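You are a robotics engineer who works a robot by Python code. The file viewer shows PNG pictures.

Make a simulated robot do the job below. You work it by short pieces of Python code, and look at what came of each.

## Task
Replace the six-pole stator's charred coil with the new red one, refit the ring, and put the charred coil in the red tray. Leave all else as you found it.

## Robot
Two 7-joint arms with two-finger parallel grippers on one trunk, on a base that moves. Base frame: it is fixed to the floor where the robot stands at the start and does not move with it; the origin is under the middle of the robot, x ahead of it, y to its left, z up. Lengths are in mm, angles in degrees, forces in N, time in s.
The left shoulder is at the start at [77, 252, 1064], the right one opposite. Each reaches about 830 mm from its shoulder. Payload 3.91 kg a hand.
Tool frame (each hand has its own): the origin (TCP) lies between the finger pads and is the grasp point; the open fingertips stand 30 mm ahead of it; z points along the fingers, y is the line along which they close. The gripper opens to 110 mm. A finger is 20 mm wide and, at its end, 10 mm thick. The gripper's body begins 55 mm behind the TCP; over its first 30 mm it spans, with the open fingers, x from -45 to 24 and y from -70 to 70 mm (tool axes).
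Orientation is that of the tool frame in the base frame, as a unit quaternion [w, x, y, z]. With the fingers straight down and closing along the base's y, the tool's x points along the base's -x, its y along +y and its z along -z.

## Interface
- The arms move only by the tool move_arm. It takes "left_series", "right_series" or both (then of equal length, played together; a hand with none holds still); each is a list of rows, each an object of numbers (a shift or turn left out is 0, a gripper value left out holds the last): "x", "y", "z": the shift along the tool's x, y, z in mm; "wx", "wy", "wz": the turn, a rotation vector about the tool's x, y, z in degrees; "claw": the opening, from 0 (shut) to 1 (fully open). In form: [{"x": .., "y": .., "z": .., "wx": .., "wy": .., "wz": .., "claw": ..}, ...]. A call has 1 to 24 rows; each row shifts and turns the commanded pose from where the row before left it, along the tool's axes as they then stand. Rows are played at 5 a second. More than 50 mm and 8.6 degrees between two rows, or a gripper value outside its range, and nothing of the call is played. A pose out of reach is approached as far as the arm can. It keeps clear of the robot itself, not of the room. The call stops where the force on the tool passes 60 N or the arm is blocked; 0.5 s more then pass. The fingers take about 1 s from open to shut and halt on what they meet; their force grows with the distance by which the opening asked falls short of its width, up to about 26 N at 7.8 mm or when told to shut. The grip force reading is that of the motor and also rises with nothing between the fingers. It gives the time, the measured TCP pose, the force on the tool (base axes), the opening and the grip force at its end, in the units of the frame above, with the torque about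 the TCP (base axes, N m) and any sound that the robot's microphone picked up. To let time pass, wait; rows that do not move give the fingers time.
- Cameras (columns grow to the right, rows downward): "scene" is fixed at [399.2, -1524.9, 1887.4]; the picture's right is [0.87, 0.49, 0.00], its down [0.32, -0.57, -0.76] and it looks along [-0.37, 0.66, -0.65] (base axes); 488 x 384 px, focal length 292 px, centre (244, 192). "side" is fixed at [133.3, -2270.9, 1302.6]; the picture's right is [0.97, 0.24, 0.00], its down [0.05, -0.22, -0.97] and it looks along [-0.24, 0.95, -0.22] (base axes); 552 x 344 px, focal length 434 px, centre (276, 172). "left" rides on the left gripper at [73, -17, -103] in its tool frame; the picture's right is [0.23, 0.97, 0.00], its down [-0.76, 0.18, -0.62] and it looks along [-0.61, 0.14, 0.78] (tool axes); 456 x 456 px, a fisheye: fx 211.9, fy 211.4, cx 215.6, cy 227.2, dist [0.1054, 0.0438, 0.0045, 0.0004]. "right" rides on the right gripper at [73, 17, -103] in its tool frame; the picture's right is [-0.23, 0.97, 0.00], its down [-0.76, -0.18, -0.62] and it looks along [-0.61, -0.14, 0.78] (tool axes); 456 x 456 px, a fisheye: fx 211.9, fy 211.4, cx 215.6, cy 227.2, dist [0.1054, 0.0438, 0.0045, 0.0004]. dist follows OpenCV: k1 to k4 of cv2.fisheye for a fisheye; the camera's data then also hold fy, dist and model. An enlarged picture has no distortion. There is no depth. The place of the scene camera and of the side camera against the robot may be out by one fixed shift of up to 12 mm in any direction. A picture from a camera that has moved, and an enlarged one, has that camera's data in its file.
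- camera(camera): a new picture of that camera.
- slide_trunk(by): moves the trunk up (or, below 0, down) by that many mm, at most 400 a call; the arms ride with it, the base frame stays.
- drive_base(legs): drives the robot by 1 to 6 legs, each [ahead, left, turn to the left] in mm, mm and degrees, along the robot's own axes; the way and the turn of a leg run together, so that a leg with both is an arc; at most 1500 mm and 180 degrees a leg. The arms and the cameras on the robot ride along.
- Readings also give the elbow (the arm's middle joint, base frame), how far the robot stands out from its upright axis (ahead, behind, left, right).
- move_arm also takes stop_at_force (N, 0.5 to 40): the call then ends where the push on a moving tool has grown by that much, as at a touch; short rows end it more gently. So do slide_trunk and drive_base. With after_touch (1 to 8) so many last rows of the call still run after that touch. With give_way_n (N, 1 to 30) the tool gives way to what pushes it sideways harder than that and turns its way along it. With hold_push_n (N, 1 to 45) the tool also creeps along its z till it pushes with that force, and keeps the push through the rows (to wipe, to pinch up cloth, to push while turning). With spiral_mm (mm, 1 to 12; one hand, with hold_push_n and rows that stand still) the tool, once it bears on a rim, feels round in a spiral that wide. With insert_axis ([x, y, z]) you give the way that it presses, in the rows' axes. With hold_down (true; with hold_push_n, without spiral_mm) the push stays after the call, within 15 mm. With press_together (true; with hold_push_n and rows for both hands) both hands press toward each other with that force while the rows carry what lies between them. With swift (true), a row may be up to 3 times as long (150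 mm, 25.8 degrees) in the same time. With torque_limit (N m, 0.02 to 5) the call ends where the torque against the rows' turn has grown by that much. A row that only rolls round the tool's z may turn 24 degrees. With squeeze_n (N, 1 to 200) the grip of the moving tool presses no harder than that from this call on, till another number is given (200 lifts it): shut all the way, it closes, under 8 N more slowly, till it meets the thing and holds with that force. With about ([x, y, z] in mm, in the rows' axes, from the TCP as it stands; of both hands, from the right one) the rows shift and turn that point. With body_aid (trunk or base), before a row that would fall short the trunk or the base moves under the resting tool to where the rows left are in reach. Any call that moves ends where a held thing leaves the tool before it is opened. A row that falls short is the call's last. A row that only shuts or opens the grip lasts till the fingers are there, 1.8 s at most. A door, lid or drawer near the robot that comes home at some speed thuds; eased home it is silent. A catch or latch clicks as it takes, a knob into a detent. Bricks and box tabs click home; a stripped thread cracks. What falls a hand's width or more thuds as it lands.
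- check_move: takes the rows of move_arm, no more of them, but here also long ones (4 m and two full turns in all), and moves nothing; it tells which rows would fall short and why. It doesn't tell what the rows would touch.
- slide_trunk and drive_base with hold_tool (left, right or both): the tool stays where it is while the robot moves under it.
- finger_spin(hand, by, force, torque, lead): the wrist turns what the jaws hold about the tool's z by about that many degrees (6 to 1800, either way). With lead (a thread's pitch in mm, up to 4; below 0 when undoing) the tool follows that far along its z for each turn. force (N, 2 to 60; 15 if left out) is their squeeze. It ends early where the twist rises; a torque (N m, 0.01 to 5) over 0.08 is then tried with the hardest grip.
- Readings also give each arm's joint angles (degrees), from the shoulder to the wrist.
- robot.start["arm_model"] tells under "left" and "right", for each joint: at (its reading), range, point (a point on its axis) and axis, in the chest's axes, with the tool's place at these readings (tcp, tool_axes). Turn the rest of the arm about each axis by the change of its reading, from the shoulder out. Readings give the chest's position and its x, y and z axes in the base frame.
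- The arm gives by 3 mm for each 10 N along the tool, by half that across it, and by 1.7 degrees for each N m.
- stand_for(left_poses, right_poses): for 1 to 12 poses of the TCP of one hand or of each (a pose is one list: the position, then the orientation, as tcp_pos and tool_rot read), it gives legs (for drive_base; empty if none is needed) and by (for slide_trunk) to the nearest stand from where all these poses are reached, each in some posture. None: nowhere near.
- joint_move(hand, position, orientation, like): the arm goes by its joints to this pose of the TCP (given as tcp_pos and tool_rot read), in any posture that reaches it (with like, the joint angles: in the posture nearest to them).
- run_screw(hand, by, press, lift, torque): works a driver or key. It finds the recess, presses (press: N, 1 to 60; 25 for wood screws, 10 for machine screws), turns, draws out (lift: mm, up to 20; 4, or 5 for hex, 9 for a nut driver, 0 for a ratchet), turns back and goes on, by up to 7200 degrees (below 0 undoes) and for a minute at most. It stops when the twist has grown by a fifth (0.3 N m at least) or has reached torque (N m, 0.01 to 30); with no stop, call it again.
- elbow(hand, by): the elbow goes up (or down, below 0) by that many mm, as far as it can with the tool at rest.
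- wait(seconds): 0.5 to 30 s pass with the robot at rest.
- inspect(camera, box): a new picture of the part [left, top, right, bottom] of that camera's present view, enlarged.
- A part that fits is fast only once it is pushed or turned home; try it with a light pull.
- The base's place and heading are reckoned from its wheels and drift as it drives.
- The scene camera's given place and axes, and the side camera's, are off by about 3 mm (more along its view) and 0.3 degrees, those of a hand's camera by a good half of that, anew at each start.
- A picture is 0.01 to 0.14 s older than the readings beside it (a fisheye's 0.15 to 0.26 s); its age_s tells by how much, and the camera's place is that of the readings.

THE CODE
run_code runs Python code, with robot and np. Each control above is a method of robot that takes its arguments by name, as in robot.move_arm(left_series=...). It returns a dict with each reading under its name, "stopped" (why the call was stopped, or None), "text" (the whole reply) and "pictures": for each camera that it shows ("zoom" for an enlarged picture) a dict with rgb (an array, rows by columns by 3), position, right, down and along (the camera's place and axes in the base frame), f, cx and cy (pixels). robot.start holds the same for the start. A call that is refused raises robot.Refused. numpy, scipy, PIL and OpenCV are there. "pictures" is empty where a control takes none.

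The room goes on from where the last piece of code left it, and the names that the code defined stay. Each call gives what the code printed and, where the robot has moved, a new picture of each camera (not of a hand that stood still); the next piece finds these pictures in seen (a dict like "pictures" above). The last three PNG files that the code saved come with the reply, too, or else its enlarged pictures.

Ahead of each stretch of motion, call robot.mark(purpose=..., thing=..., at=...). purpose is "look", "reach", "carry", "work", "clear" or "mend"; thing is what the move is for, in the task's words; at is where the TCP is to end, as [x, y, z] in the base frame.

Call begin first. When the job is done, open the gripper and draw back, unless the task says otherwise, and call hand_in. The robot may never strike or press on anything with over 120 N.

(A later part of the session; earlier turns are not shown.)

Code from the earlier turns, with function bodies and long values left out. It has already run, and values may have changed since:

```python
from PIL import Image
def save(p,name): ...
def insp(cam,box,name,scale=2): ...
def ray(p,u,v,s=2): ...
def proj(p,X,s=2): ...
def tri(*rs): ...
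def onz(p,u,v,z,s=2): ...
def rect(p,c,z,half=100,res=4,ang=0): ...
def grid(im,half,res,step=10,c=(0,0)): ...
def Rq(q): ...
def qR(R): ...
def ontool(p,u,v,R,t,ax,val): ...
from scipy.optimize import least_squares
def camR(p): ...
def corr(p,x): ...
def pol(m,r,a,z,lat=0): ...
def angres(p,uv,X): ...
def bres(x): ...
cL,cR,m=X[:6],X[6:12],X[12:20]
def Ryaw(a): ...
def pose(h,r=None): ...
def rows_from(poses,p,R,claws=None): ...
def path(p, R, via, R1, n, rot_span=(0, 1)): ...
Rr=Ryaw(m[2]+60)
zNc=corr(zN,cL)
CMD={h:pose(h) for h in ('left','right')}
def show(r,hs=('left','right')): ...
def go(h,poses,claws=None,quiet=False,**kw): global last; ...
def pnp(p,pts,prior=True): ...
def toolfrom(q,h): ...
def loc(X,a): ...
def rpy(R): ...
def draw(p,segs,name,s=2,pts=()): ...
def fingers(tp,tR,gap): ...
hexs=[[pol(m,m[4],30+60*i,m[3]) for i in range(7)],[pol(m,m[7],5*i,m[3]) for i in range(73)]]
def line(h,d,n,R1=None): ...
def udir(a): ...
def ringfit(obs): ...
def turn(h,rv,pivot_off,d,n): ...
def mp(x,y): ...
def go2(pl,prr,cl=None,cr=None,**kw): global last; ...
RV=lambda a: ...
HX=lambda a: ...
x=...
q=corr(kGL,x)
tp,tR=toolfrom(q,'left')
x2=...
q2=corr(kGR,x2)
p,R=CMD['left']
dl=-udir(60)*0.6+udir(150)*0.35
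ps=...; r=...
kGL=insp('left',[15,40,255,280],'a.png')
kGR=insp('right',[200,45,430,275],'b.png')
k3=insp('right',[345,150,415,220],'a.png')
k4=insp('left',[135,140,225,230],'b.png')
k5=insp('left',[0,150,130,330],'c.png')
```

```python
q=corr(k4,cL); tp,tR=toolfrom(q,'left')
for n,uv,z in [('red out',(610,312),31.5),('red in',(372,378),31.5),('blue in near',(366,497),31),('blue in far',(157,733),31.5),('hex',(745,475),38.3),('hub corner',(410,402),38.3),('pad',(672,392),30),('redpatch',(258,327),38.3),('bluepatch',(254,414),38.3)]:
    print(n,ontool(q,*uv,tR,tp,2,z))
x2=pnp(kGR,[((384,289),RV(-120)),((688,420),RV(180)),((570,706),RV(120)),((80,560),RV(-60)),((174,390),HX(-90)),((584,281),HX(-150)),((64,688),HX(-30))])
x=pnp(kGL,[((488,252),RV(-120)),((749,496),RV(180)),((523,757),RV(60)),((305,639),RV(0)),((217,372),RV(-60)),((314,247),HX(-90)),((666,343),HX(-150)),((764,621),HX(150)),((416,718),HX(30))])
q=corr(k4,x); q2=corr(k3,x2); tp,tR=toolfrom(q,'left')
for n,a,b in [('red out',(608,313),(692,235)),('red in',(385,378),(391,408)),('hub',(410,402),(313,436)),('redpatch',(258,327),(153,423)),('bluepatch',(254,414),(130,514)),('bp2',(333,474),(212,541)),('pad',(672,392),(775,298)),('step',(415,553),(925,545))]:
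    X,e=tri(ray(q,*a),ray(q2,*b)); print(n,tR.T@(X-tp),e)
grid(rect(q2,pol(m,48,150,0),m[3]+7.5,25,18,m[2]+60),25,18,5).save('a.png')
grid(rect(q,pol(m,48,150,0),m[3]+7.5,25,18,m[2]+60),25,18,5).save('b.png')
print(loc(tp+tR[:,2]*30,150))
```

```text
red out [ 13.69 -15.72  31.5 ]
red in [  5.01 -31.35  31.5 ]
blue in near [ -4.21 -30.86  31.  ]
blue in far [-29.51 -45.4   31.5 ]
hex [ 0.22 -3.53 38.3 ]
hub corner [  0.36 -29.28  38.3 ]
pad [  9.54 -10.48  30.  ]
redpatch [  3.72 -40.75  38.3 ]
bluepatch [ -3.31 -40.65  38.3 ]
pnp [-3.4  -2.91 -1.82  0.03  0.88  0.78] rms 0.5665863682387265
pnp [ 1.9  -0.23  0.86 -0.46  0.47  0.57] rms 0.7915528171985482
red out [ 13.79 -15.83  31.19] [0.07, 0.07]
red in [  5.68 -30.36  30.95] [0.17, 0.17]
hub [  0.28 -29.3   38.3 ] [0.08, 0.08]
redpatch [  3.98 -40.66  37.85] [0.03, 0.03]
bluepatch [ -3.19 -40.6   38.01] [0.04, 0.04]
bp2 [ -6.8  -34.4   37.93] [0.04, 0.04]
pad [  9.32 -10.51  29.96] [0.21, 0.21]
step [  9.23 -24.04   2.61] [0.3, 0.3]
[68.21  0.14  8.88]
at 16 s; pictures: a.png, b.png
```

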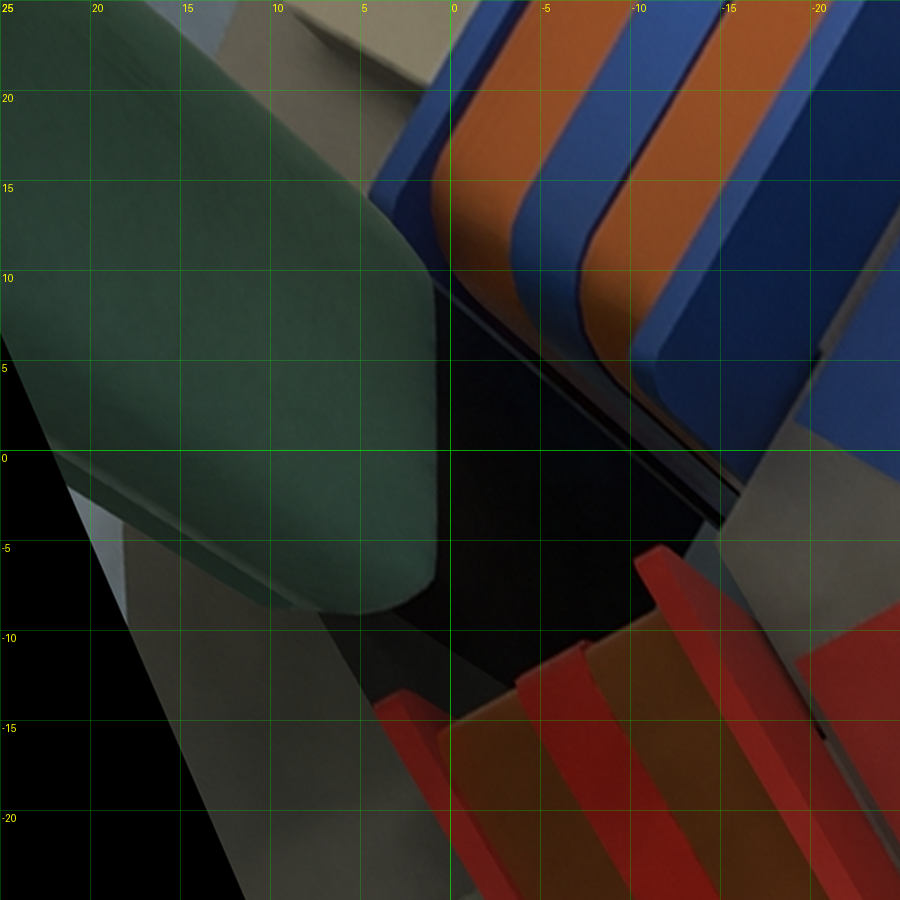

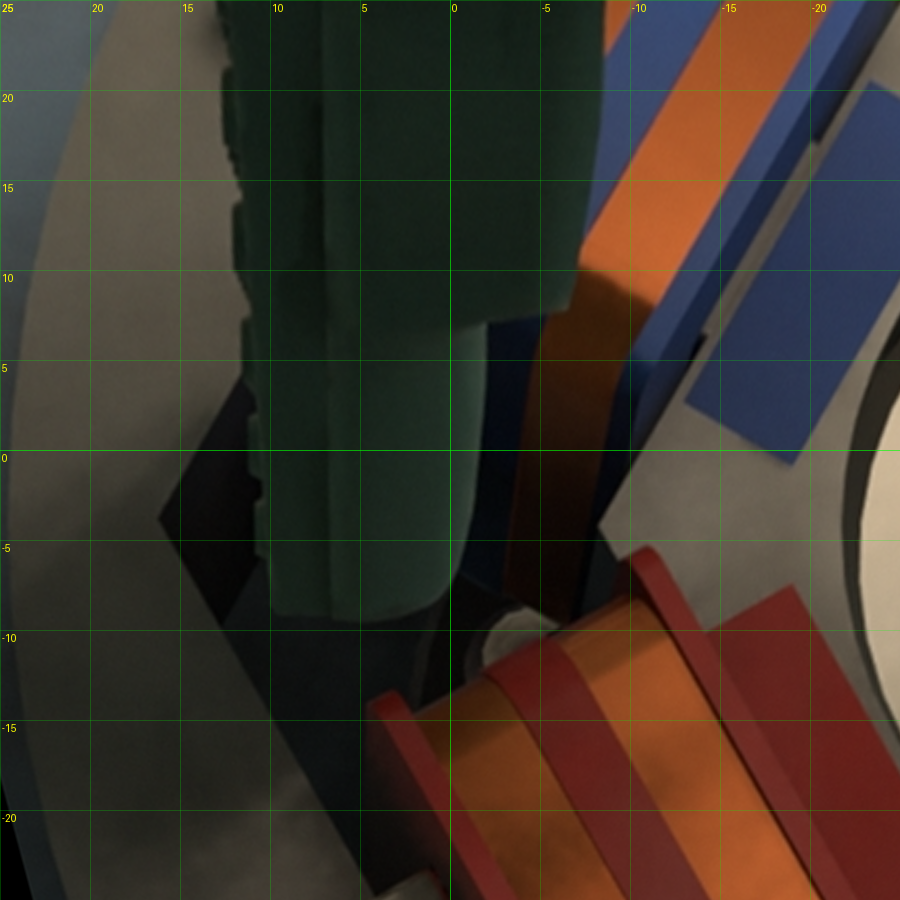

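```python
qa=corr(k5,x); qb=corr(kGR,x2); tpr,tRr=toolfrom(qb,'right')
for n,a,b in [('rail bottom',(400,178),(487,758)),('rail top',(213,280),(612,895)),('screw',(195,190),(442,822))]:
    X,e=tri(ray(qa,*a),ray(qb,*b)); print(n,tRr.T@(X-tpr),tR.T@(X-tp),e)
k6=insp('scene',[375,110,435,185],'a.png')
k7=insp('side',[415,95,485,175],'b.png')
pic=robot.camera(camera='right')['pictures']['right']; Image.fromarray(pic['rgb']).resize((912,912),Image.BICUBIC).save('c.png')
```

```text
rail bottom [ 21.01  55.54 -53.  ] [ 22.3  -78.52 -29.13] [0.01, 0.01]
rail top [ 21.11  55.36 -71.99] [ 22.55 -78.52 -48.12] [0.01, 0.01]
screw [ 21.75  46.18 -61.83] [ 23.16 -87.79 -38.04] [0.03, 0.03]
at 16 s; pictures: a.png, b.png, c.png
```

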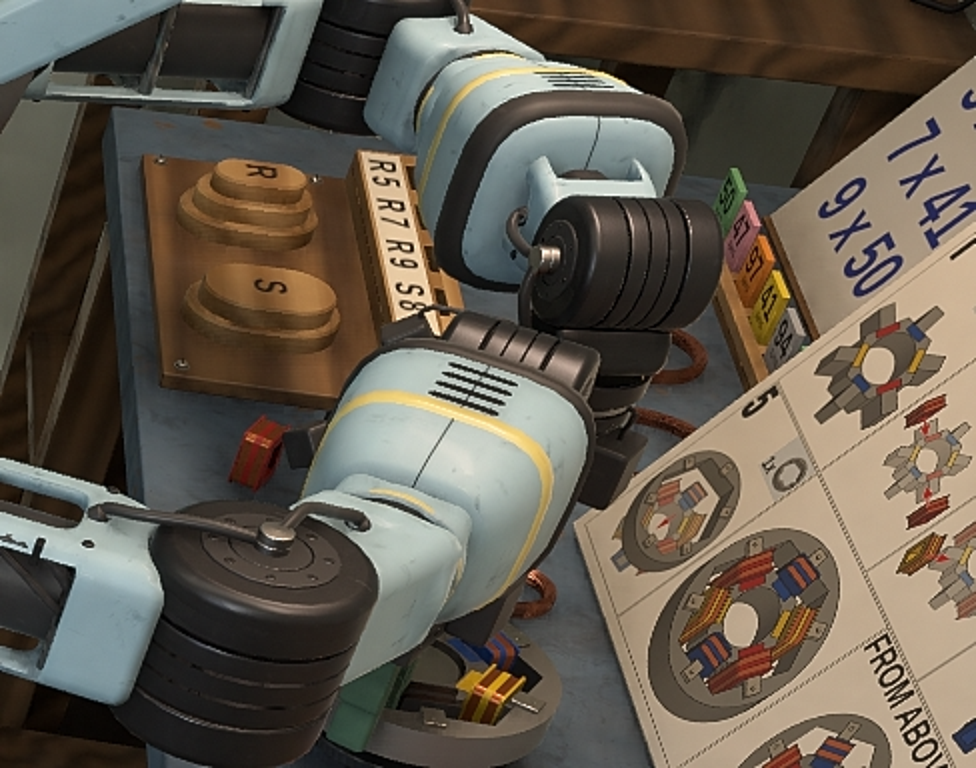

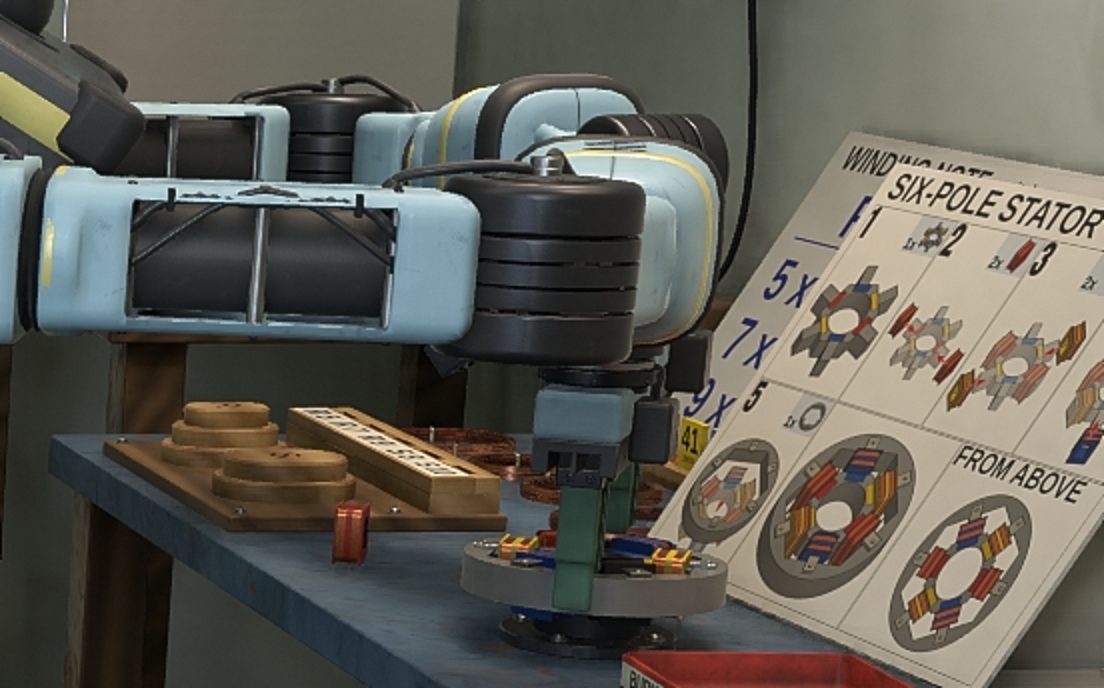

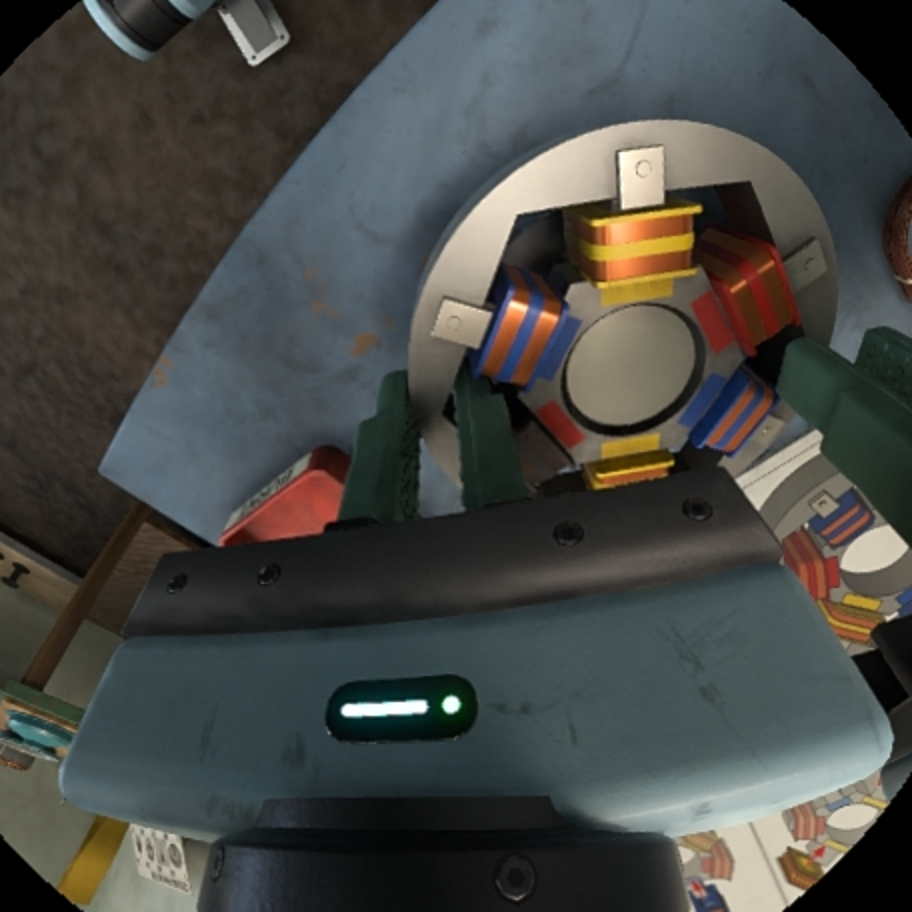

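```python
CMD['left']=(pose('left')[0],Rr)
p,R=CMD['left']; d1=-udir(60)*0.6+udir(150)*1.3; d2=-udir(60)*0.3-udir(150)*0.3
psl=[(p+dd_+[0,0,z],R) for dd_,z in ((d1,0),(d1,-1),(d1,-3),((d1+d2)/2,-4.5),(d2,-6),(d2,-8),(d2,-11),(d2,-15),(d2,-19),(d2,-23),(d2,-26))]
psr=line('right',[0,0,-1.5],3); psr+=[psr[-1]]*(len(psl)-3)
r=go2(psl,psr,stop_at_force=8)
kGL=insp('left',[15,40,255,280],'a.png')
kGR=insp('right',[200,45,430,275],'b.png')
```

```text
t 18.4 stopped: None
left [526.5 156.3 862.7] rpy [ -0.02   0.11 -16.1 ] zaxis [ -0.11   0.02 -57.3 ] F [-0.4, -0.2, -0.1] M [0.01, -0.01, -0.01] gap 19.5 0.1 q [116.1, 35.1, -85.3, 99.3, -94.4, 92.3, -132.1]
right [488.2  26.1 863.9] rpy [ -0.7    0.02 -16.33] zaxis [ -0.21  -0.66 -57.3 ] F [-0.9, 0.4, -4.5] M [-0.06, 0.02, 0.07] gap 14.5 25.7 q [121.2, 8.1, -92.0, 89.0, -90.4, 88.5, -82.8]
[]
at 18 s; pictures: scene, left, side, a.png, b.png
```

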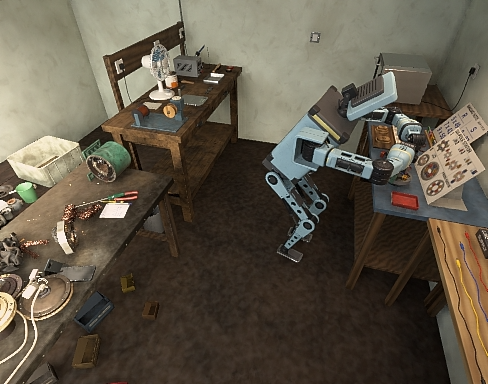

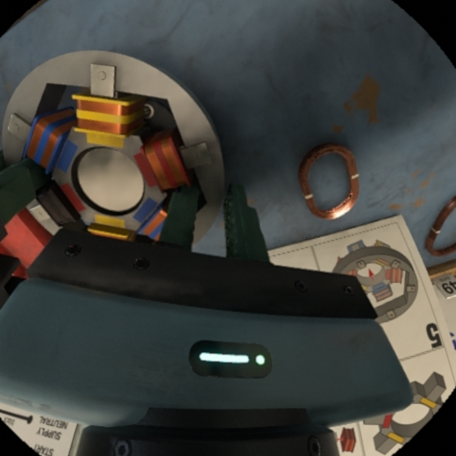

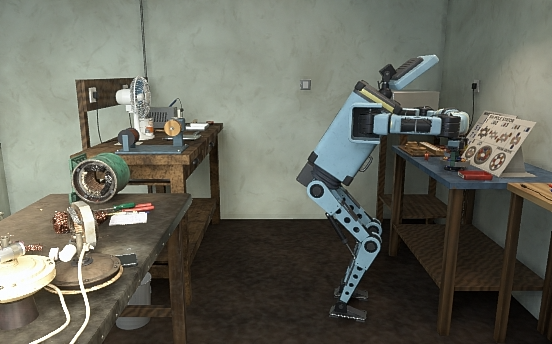

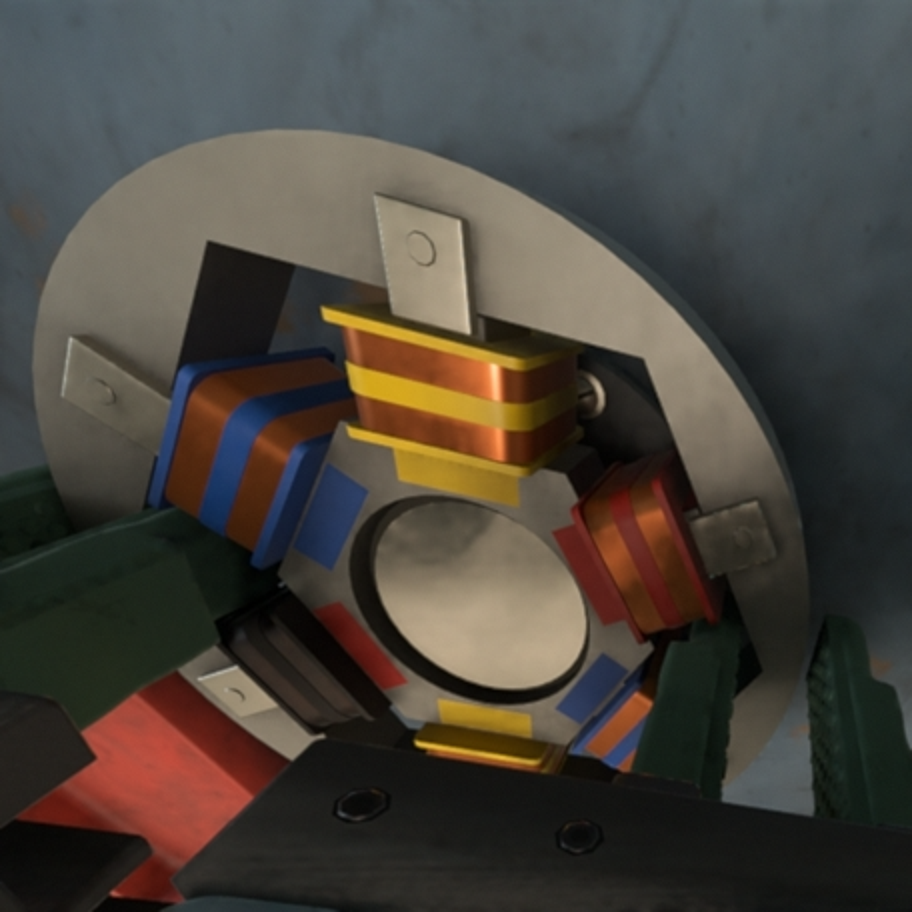

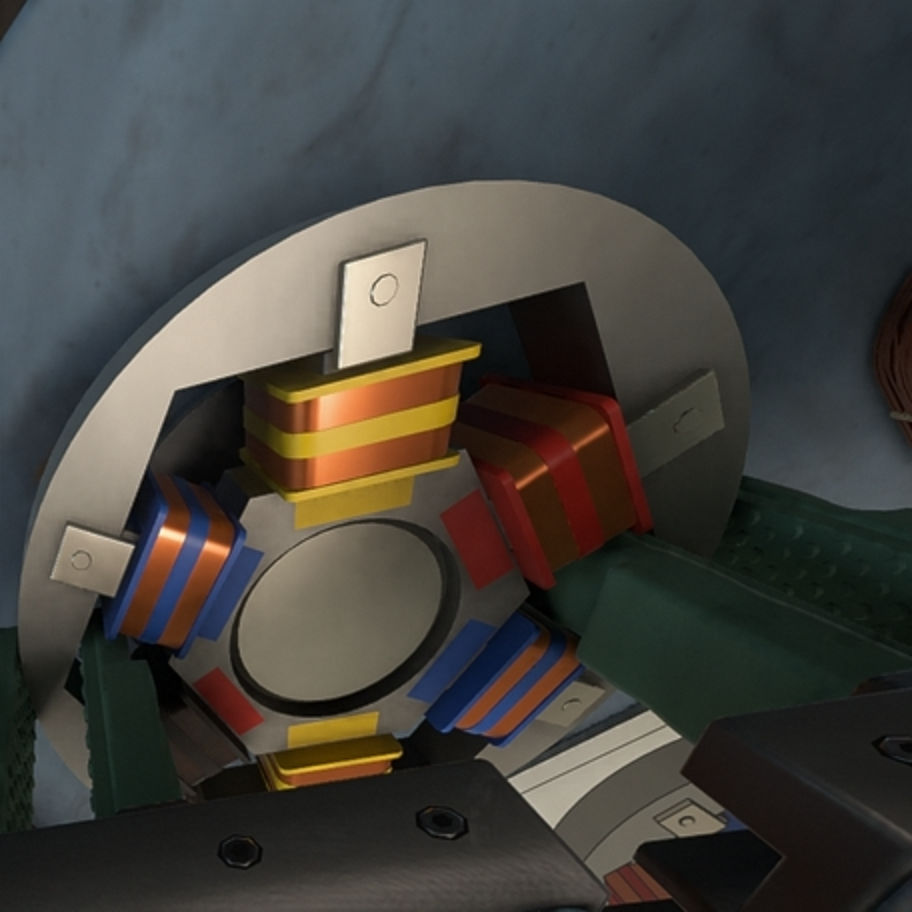

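```python
ps=line('left',-udir(150)*1.4,1)
r=go2(ps*3,[CMD['right']]*3,[0,None,None])
SEAT={h:(CMD[h][0].copy(),pose(h)[0]) for h in CMD}
if np.linalg.norm(r['left_force'][:2])<6:
    robot.mark(purpose='work',thing='ring',at=list(CMD['left'][0]+[0,0,42]))
    zs=[2,5,9,14,19,24,29,34,39,42,42,42]
    psl=[(CMD['left'][0]+[0,0,z],Rr) for z in zs]; psr=[(CMD['right'][0]+[0,0,z-2],Rr) for z in zs]
    r=go2(psl,psr,stop_at_force=14)
k1=insp('left',[0,40,255,295],'a.png')
k2=insp('right',[200,45,430,275],'b.png')
k3=insp('side',[425,130,485,175],'c.png')
```

```text
t 19.1 stopped: None
left [525.9 154.6 863.4] rpy [ -0.24   0.08 -16.21] zaxis [ -0.15  -0.21 -57.3 ] F [-0.6, -0.2, 0.1] M [-0.16, 0.08, -0.06] gap 14.4 25.9 q [116.0, 35.0, -85.2, 99.4, -94.2, 92.1, -132.2]
right [488.3  26.3 863.5] rpy [ -0.47   0.05 -16.33] zaxis [ -0.18  -0.44 -57.3 ] F [1.4, 0.8, -6.6] M [0.0, 0.02, 0.06] gap 14.5 25.4 q [121.2, 8.2, -92.0, 89.0, -90.5, 88.4, -82.8]
['left_mean force: [-0.68, 0.17, 0.85]', 'right_mean force: [0.96, 1.55, -6.11]']
t 21.7 stopped: None
left [524.2 154.9 904.9] rpy [  0.31   0.27 -15.98] zaxis [ -0.18   0.37 -57.3 ] F [1.8, 1.6, -6.9] M [0.06, -0.03, 0.06] gap 14.3 26.0 q [119.6, 34.8, -82.9, 99.5, -90.8, 96.4, -131.5]
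right [488.6  28.  905.8] rpy [ -0.1   -0.13 -16.21] zaxis [  0.1   -0.13 -57.3 ] F [-1.9, -2.0, -3.8] M [0.24, -0.08, 0.15] gap 14.5 26.3 q [124.4, 8.4, -89.1, 89.1, -87.4, 91.5, -83.1]
['left_mean force: [2.29, 1.98, -6.72]', 'right_mean force: [-1.95, -2.33, -3.17]']
at 22 s; pictures: scene, right, left, side, a.png, b.png, c.png
```

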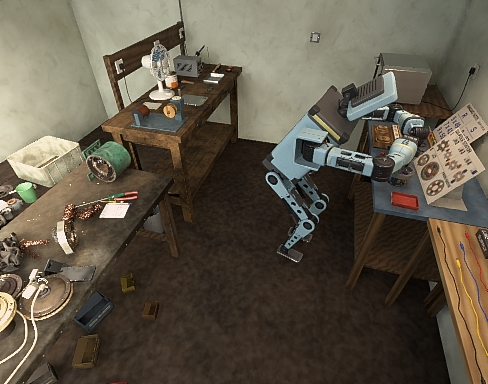

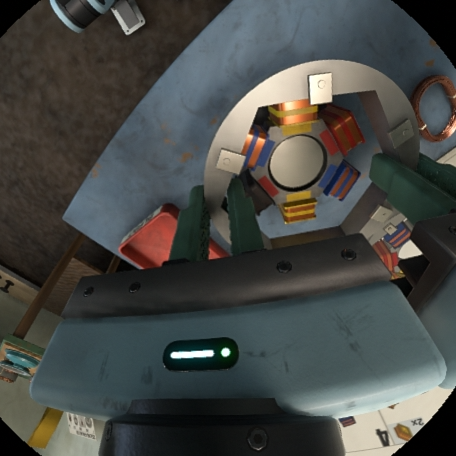

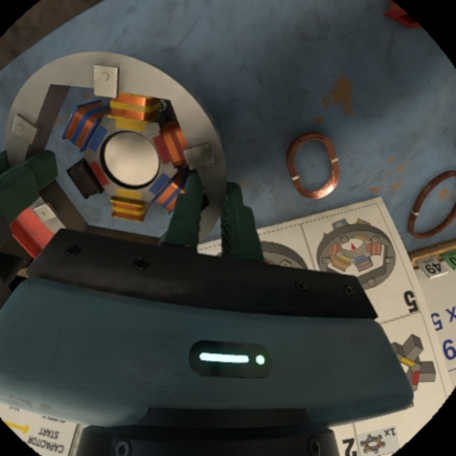

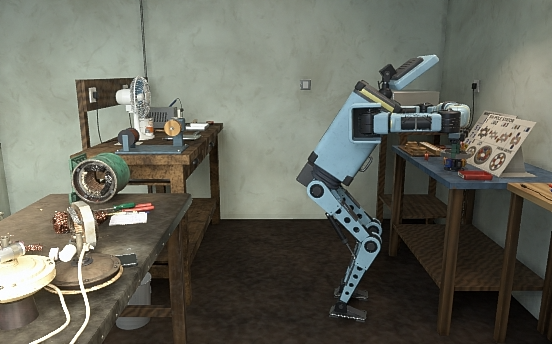

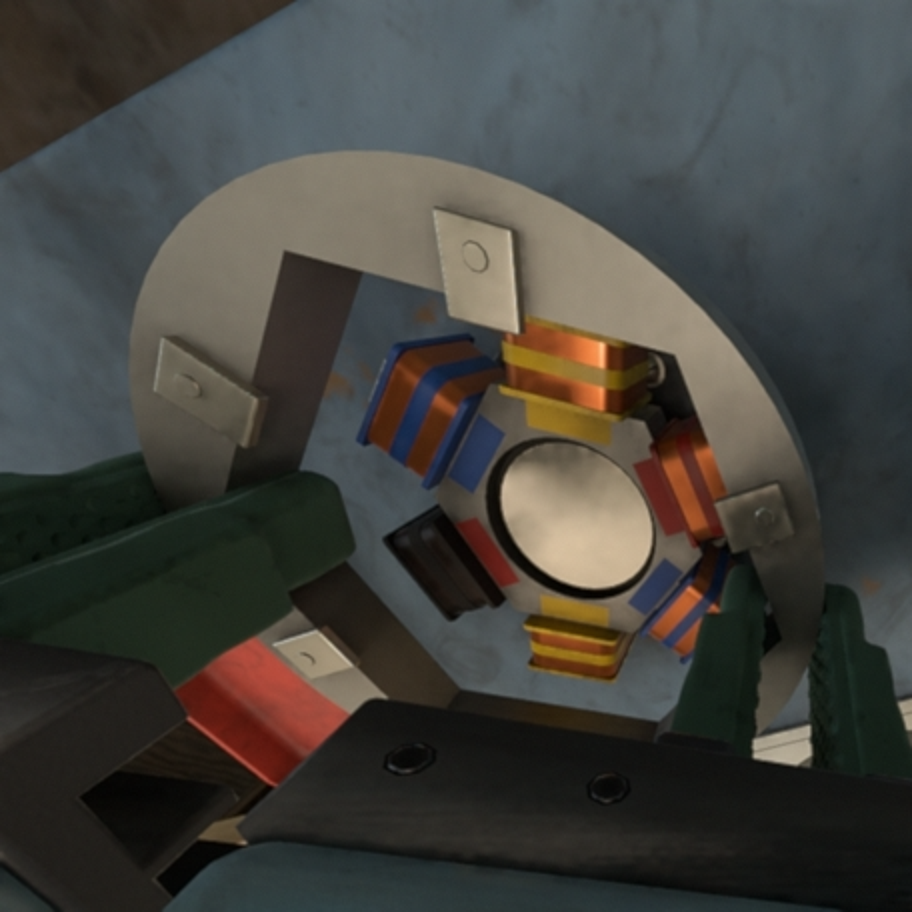

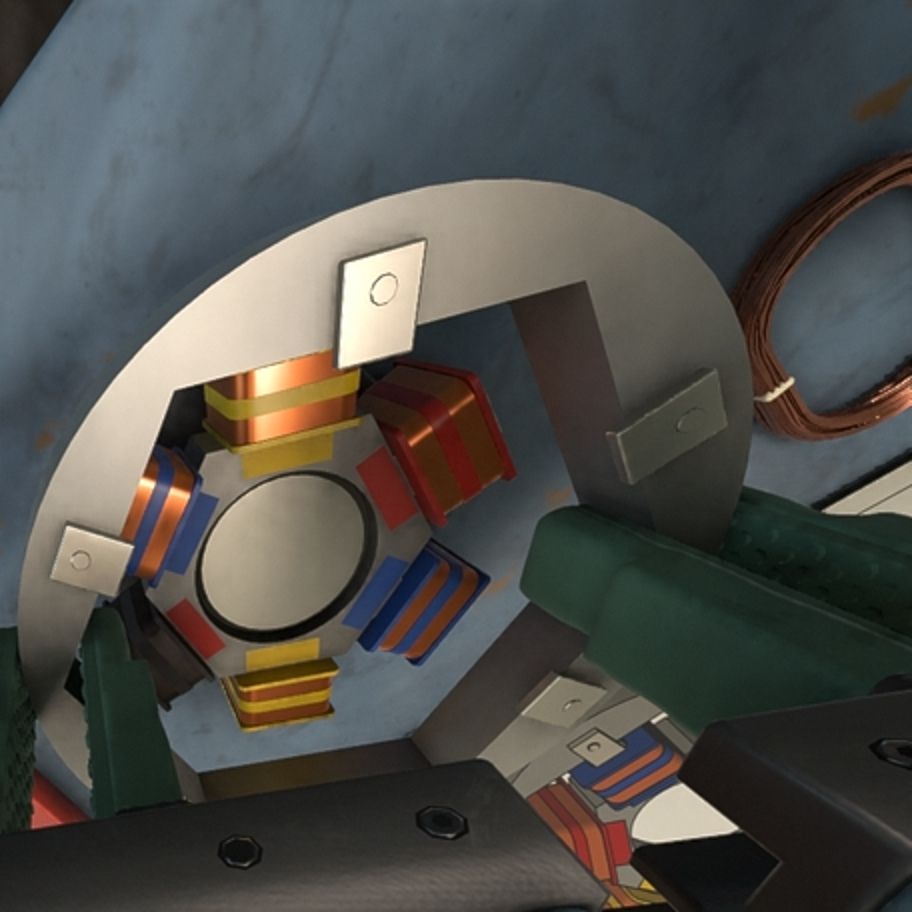

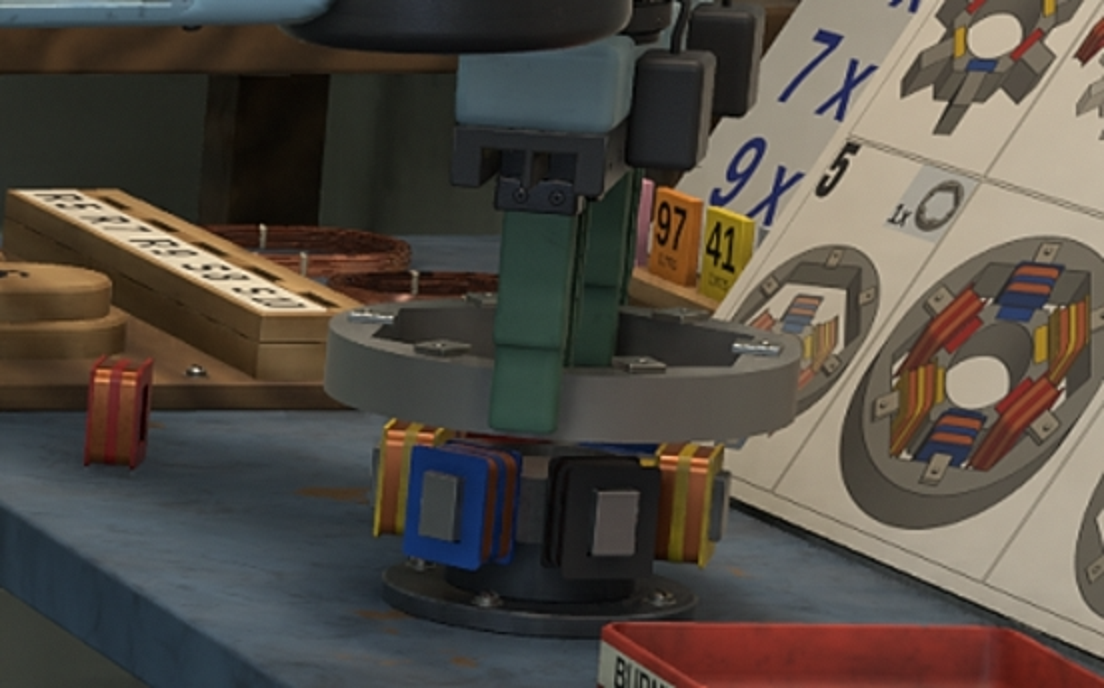

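```python
UP={h:(CMD[h][0].copy(),pose(h)[0]) for h in CMD}; kUL,kUR=k1,k2
sh=np.array([427-m[0],210-m[1],0])
robot.mark(purpose='carry',thing='ring',at=list(CMD['left'][0]+sh+[0,0,-73]))
PS={}
for h in CMD:
    p=CMD[h][0]; PS[h]=path(p,Rr,[p+sh+[0,0,12],p+sh+[0,0,12],p+sh+[0,0,-60]],Rr,13)
r=go2(PS['left'],PS['right'])
if not r['stopped']:
    r=go2(line('left',[0,0,-18],7),line('right',[0,0,-18],7),stop_at_force=5)
k1=insp('left',[0,40,255,295],'a.png')
k2=insp('right',[30,45,430,295],'b.png')
k3=insp('side',[410,130,470,175],'c.png')
```

```text
t 24.7 stopped: None
left [445.  273.5 844.3] rpy [  0.37  -0.18 -15.99] zaxis [  0.27   0.31 -57.3 ] F [0.8, 3.0, -9.4] M [0.18, -0.18, -0.01] gap 14.3 25.5 q [110.3, 59.7, -82.9, 120.4, -96.7, 90.7, -135.8]
right [408.4 146.5 844. ] rpy [ -0.11  -0.02 -16.44] zaxis [ -0.02  -0.11 -57.3 ] F [-1.1, -3.8, -1.6] M [0.22, 0.05, 0.08] gap 14.6 25.7 q [119.2, -10.4, -93.7, 82.9, -92.0, 86.4, -70.2]
[]
t 26.5 stopped: stopped in row 6 (right hand): the force on the tool changed by as much as was asked; the commanded pose now lies on the row's line, as far along as the tool got
left [444.8 273.6 834.7] rpy [  0.1    0.13 -16.21] zaxis [ -0.1    0.13 -57.3 ] F [0.4, 0.0, -5.5] M [0.03, 0.0, 0.0] gap 14.4 25.8 q [109.1, 59.7, -83.3, 119.9, -97.7, 89.6, -136.2]
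right [408.4 144.7 834.4] rpy [ -0.13   0.1  -16.33] zaxis [ -0.13  -0.1  -57.3 ] F [1.0, 0.2, -5.9] M [0.01, 0.03, -0.01] gap 14.5 25.5 q [118.3, -10.6, -94.5, 82.5, -92.6, 85.8, -70.4]
[]
at 26 s; pictures: scene, right, left, side, a.png, b.png, c.png
```

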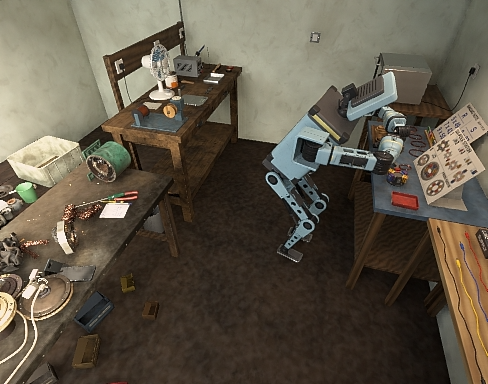

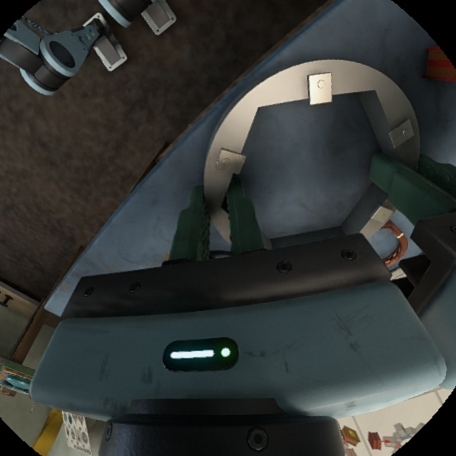

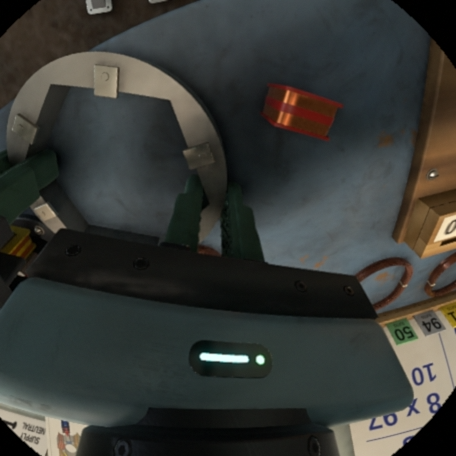

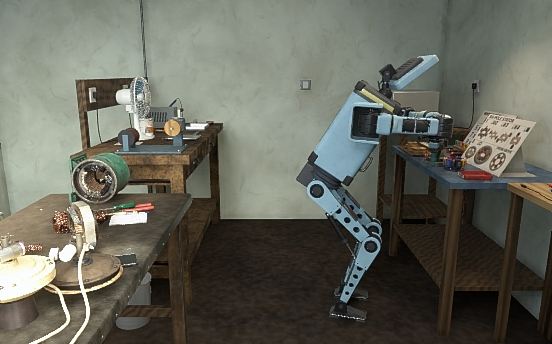

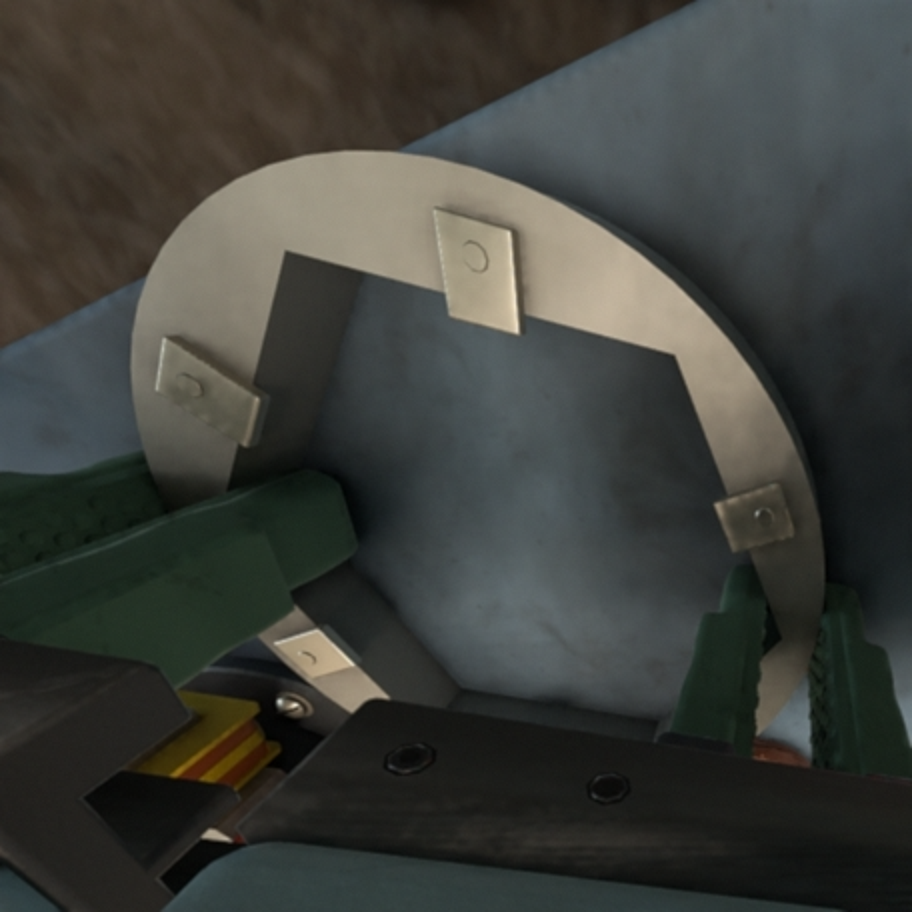

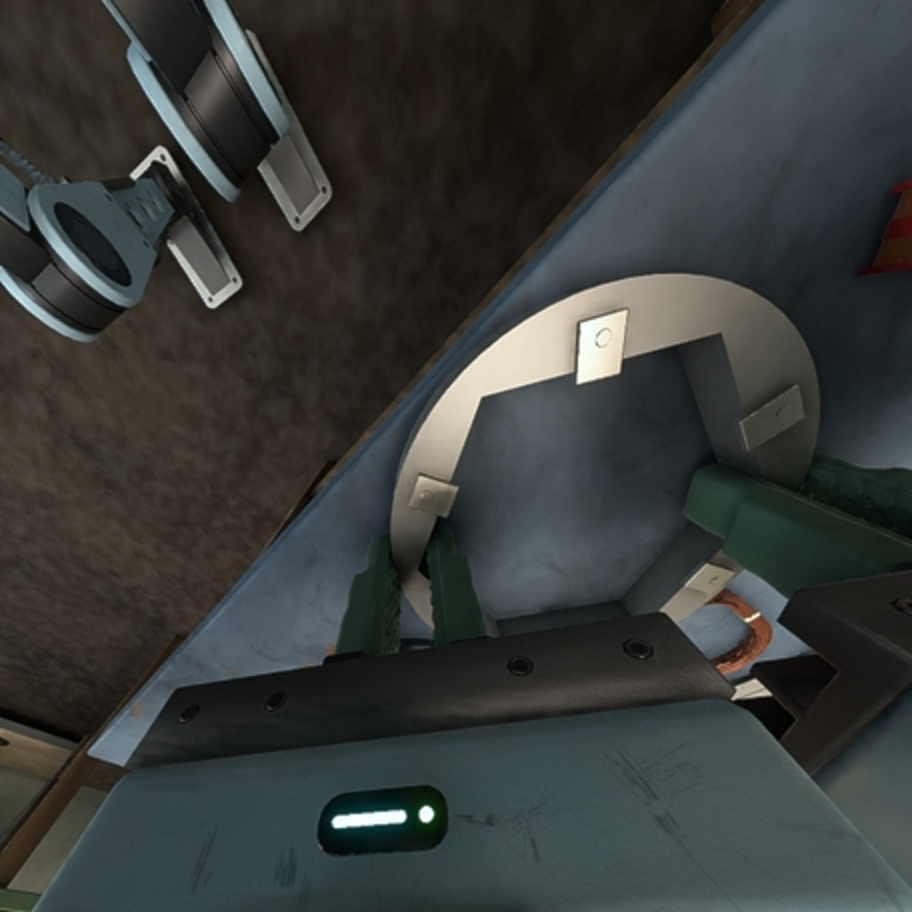

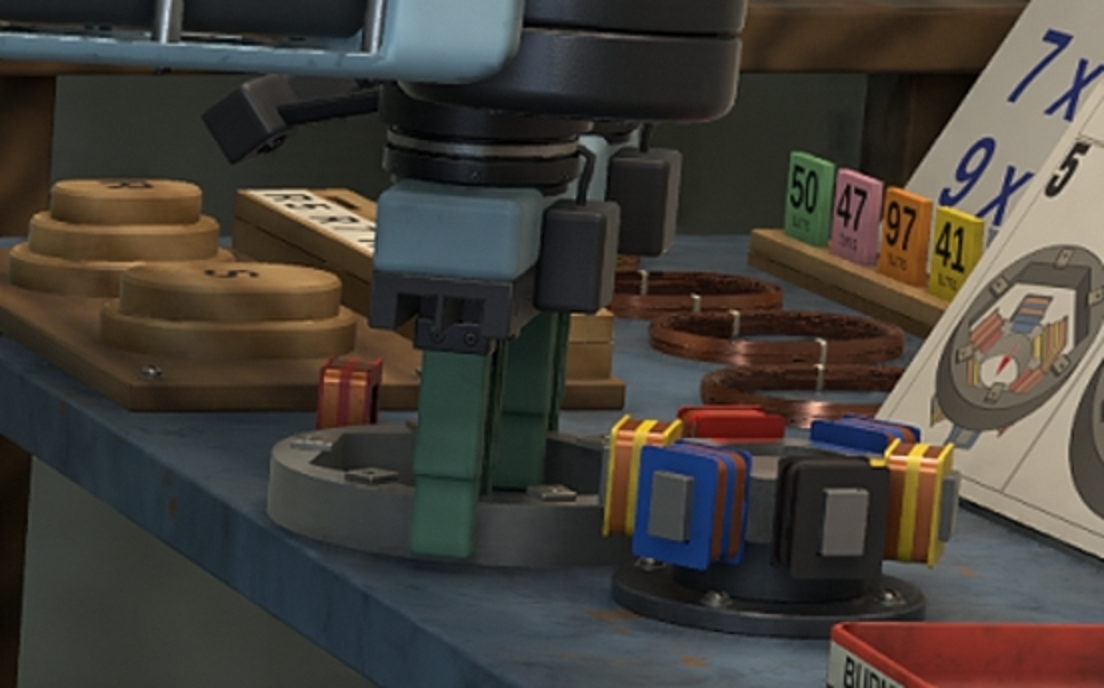

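```python
a=line('left',[0,0,-3.5],2); b=line('right',[0,0,-3.5],2)
r=go2(a+[a[-1]]*2,b+[b[-1]]*2)
n1=insp('left',[255,65,350,160],'a.png')
n2=insp('right',[400,30,456,100],'b.png')
n3=insp('side',[420,140,470,175],'c.png')
```

```text
t 27.3 stopped: None
left [445.6 273.  833.3] rpy [ -0.02   0.11 -16.21] zaxis [ -0.11   0.02 -57.3 ] F [2.1, 1.7, -0.8] M [-0.07, 0.02, -0.02] gap 14.3 26.0 q [108.9, 59.7, -83.3, 119.9, -97.9, 89.4, -136.2]
right [407.1 145.5 834.6] rpy [ -0.11  -0.02 -16.33] zaxis [ -0.02  -0.11 -57.3 ] F [-1.5, -0.8, 2.1] M [0.19, 0.02, -0.02] gap 14.5 25.5 q [118.3, -10.6, -94.7, 82.5, -92.7, 85.7, -70.4]
['left_mean force: [2.26, 1.48, -1.4]', 'right_mean force: [-1.26, 0.19, 1.6]']
at 27 s; pictures: scene, side, a.png, b.png, c.png
```

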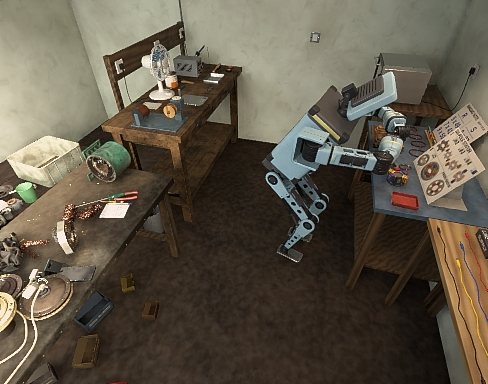

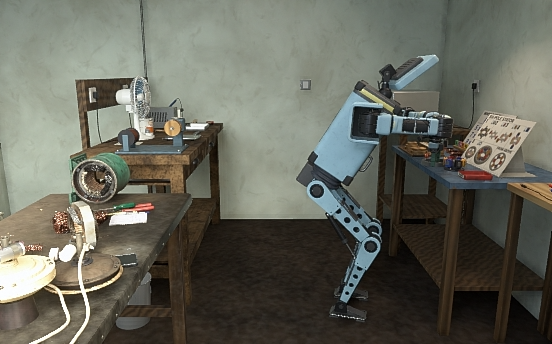

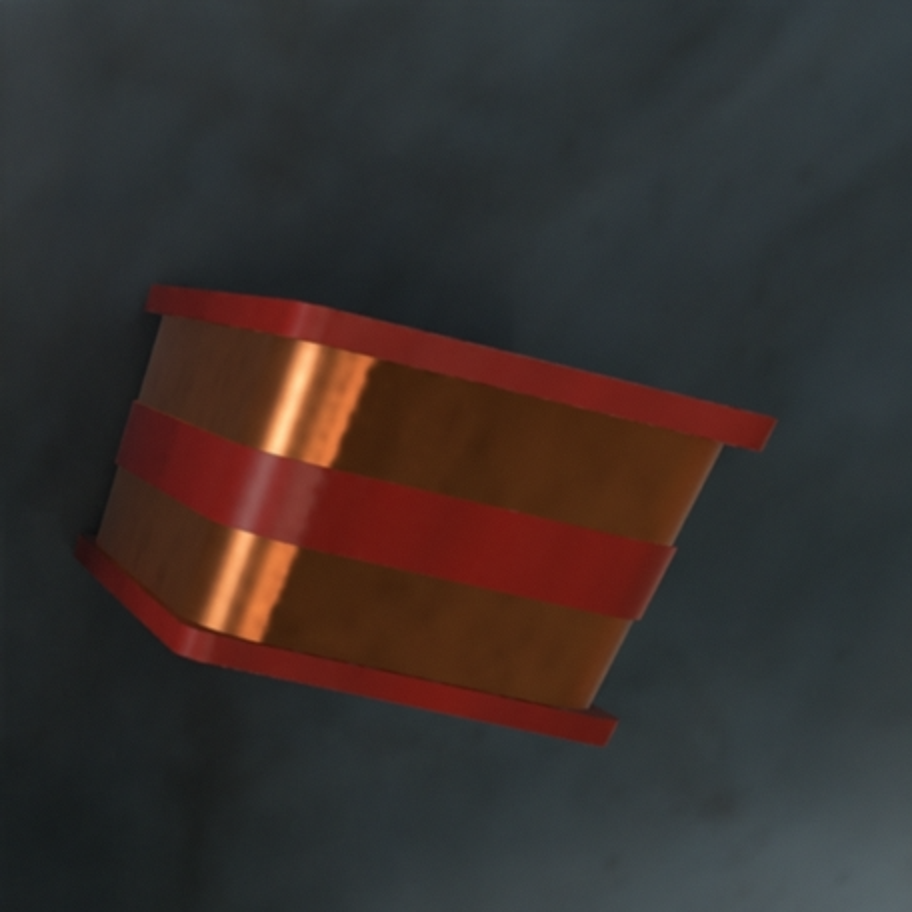

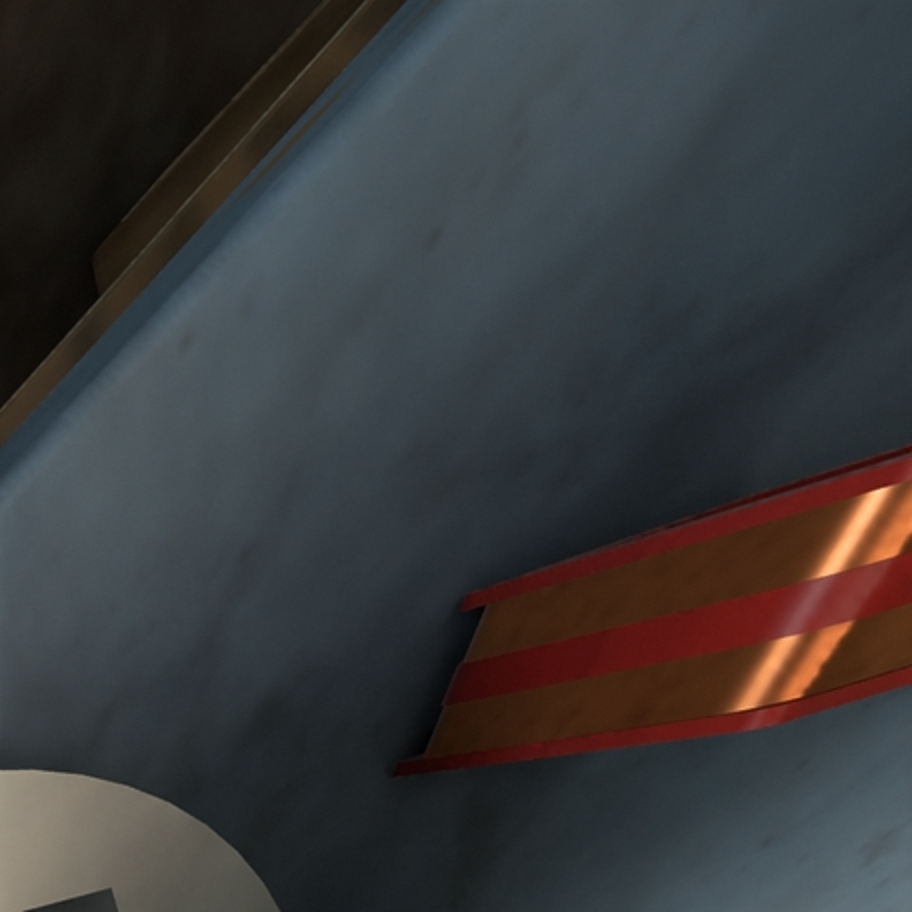

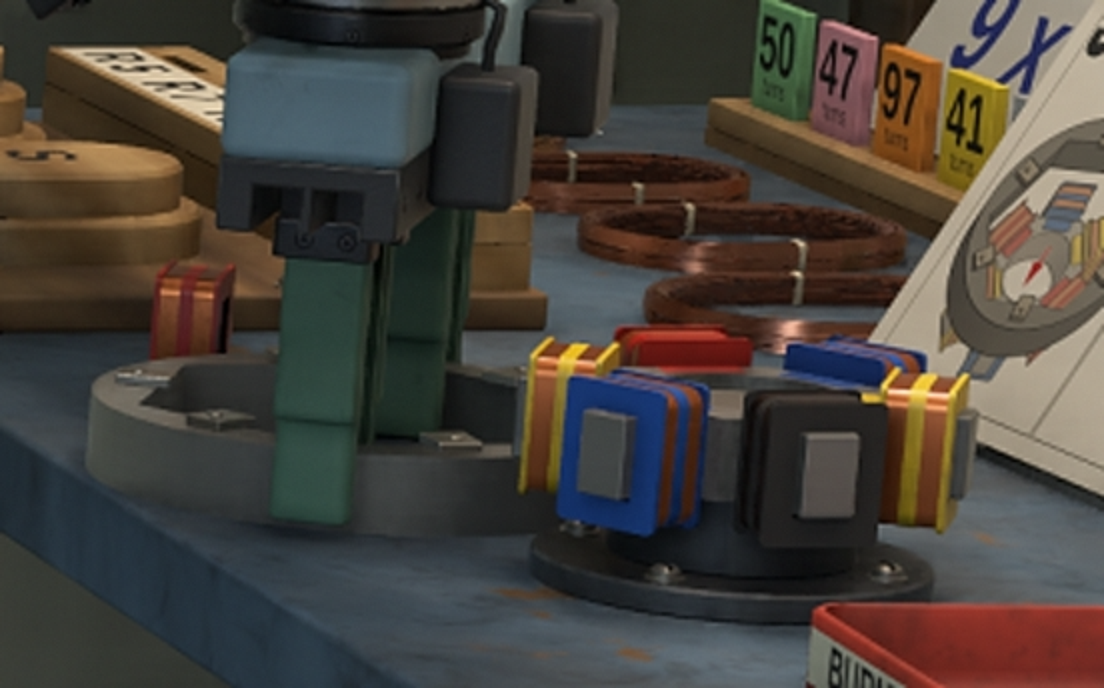

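```python
DOWN={h:(CMD[h][0].copy(),pose(h)[0]) for h in CMD}
def boxpts(c,yaw,L,W,H):
    a=np.radians(yaw); u=np.array([np.cos(a),np.sin(a),0]); v=np.array([-np.sin(a),np.cos(a),0])
    return lambda i,j,k: np.array(c)+u*i*L/2+v*j*W/2+np.array([0,0,k*H/2])
q1=corr(n1,cL); q2=corr(n2,cR)
ob=[(q1,(300,301),(-1,-1,1)),(q1,(778,417),(-1,1,1)),(q1,(606,745),(1,1,1)),(q1,(183,658),(1,-1,1)),(q1,(153,285),(-1,-1,-1)),(q1,(75,554),(1,-1,-1)),
(q2,(466,597),(-1,-1,-1)),(q2,(392,775),(1,-1,-1)),(q2,(755,729),(1,-1,1)),
(zNc,(432,258),(-1,-1,1)),(zNc,(686,472),(-1,1,1)),(zNc,(534,712),(1,1,1)),(zNc,(285,522),(1,-1,1)),(zNc,(166,547),(1,-1,-1)),(zNc,(390,720),(1,1,-1))]
def f(x):
    B=boxpts(x[:3],x[3],*x[4:7]); out=[]
    for p,uv,ijk in ob:
        off=x[7:10] if p is q2 else (x[10:13] if p is zNc else 0)
        out+=list(proj(p,B(*ijk)+off)[0]-np.array(uv))
    return out+list(x[7:13]*3)+[(x[2]-x[6]/2-800.6)*3]
s=least_squares(f,np.r_[389,323,817,-13,18,28,34,np.zeros(6)]); print(s.x,np.sqrt(np.mean(s.fun**2)))
NC=s.x[:7]
print(toolfrom(q1,'left')[0],pose('left')[0],CMD['left'][0]); print(toolfrom(q2,'right')[0],pose('right')[0],CMD['right'][0])
```

```text
[389.04 322.38 817.72 -13.4   17.97  28.93  36.2    0.31   0.04   0.16   1.09  -0.4    0.4 ] 1.6043493162613343
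[444.5  274.26 832.75] [445.6 273.  833.3] [444.8 273.6 831.2]
[407.18 145.77 834.82] [407.1 145.5 834.6] [408.4 144.7 830.9]
at 27 s; pictures: none, as the robot has not moved
```

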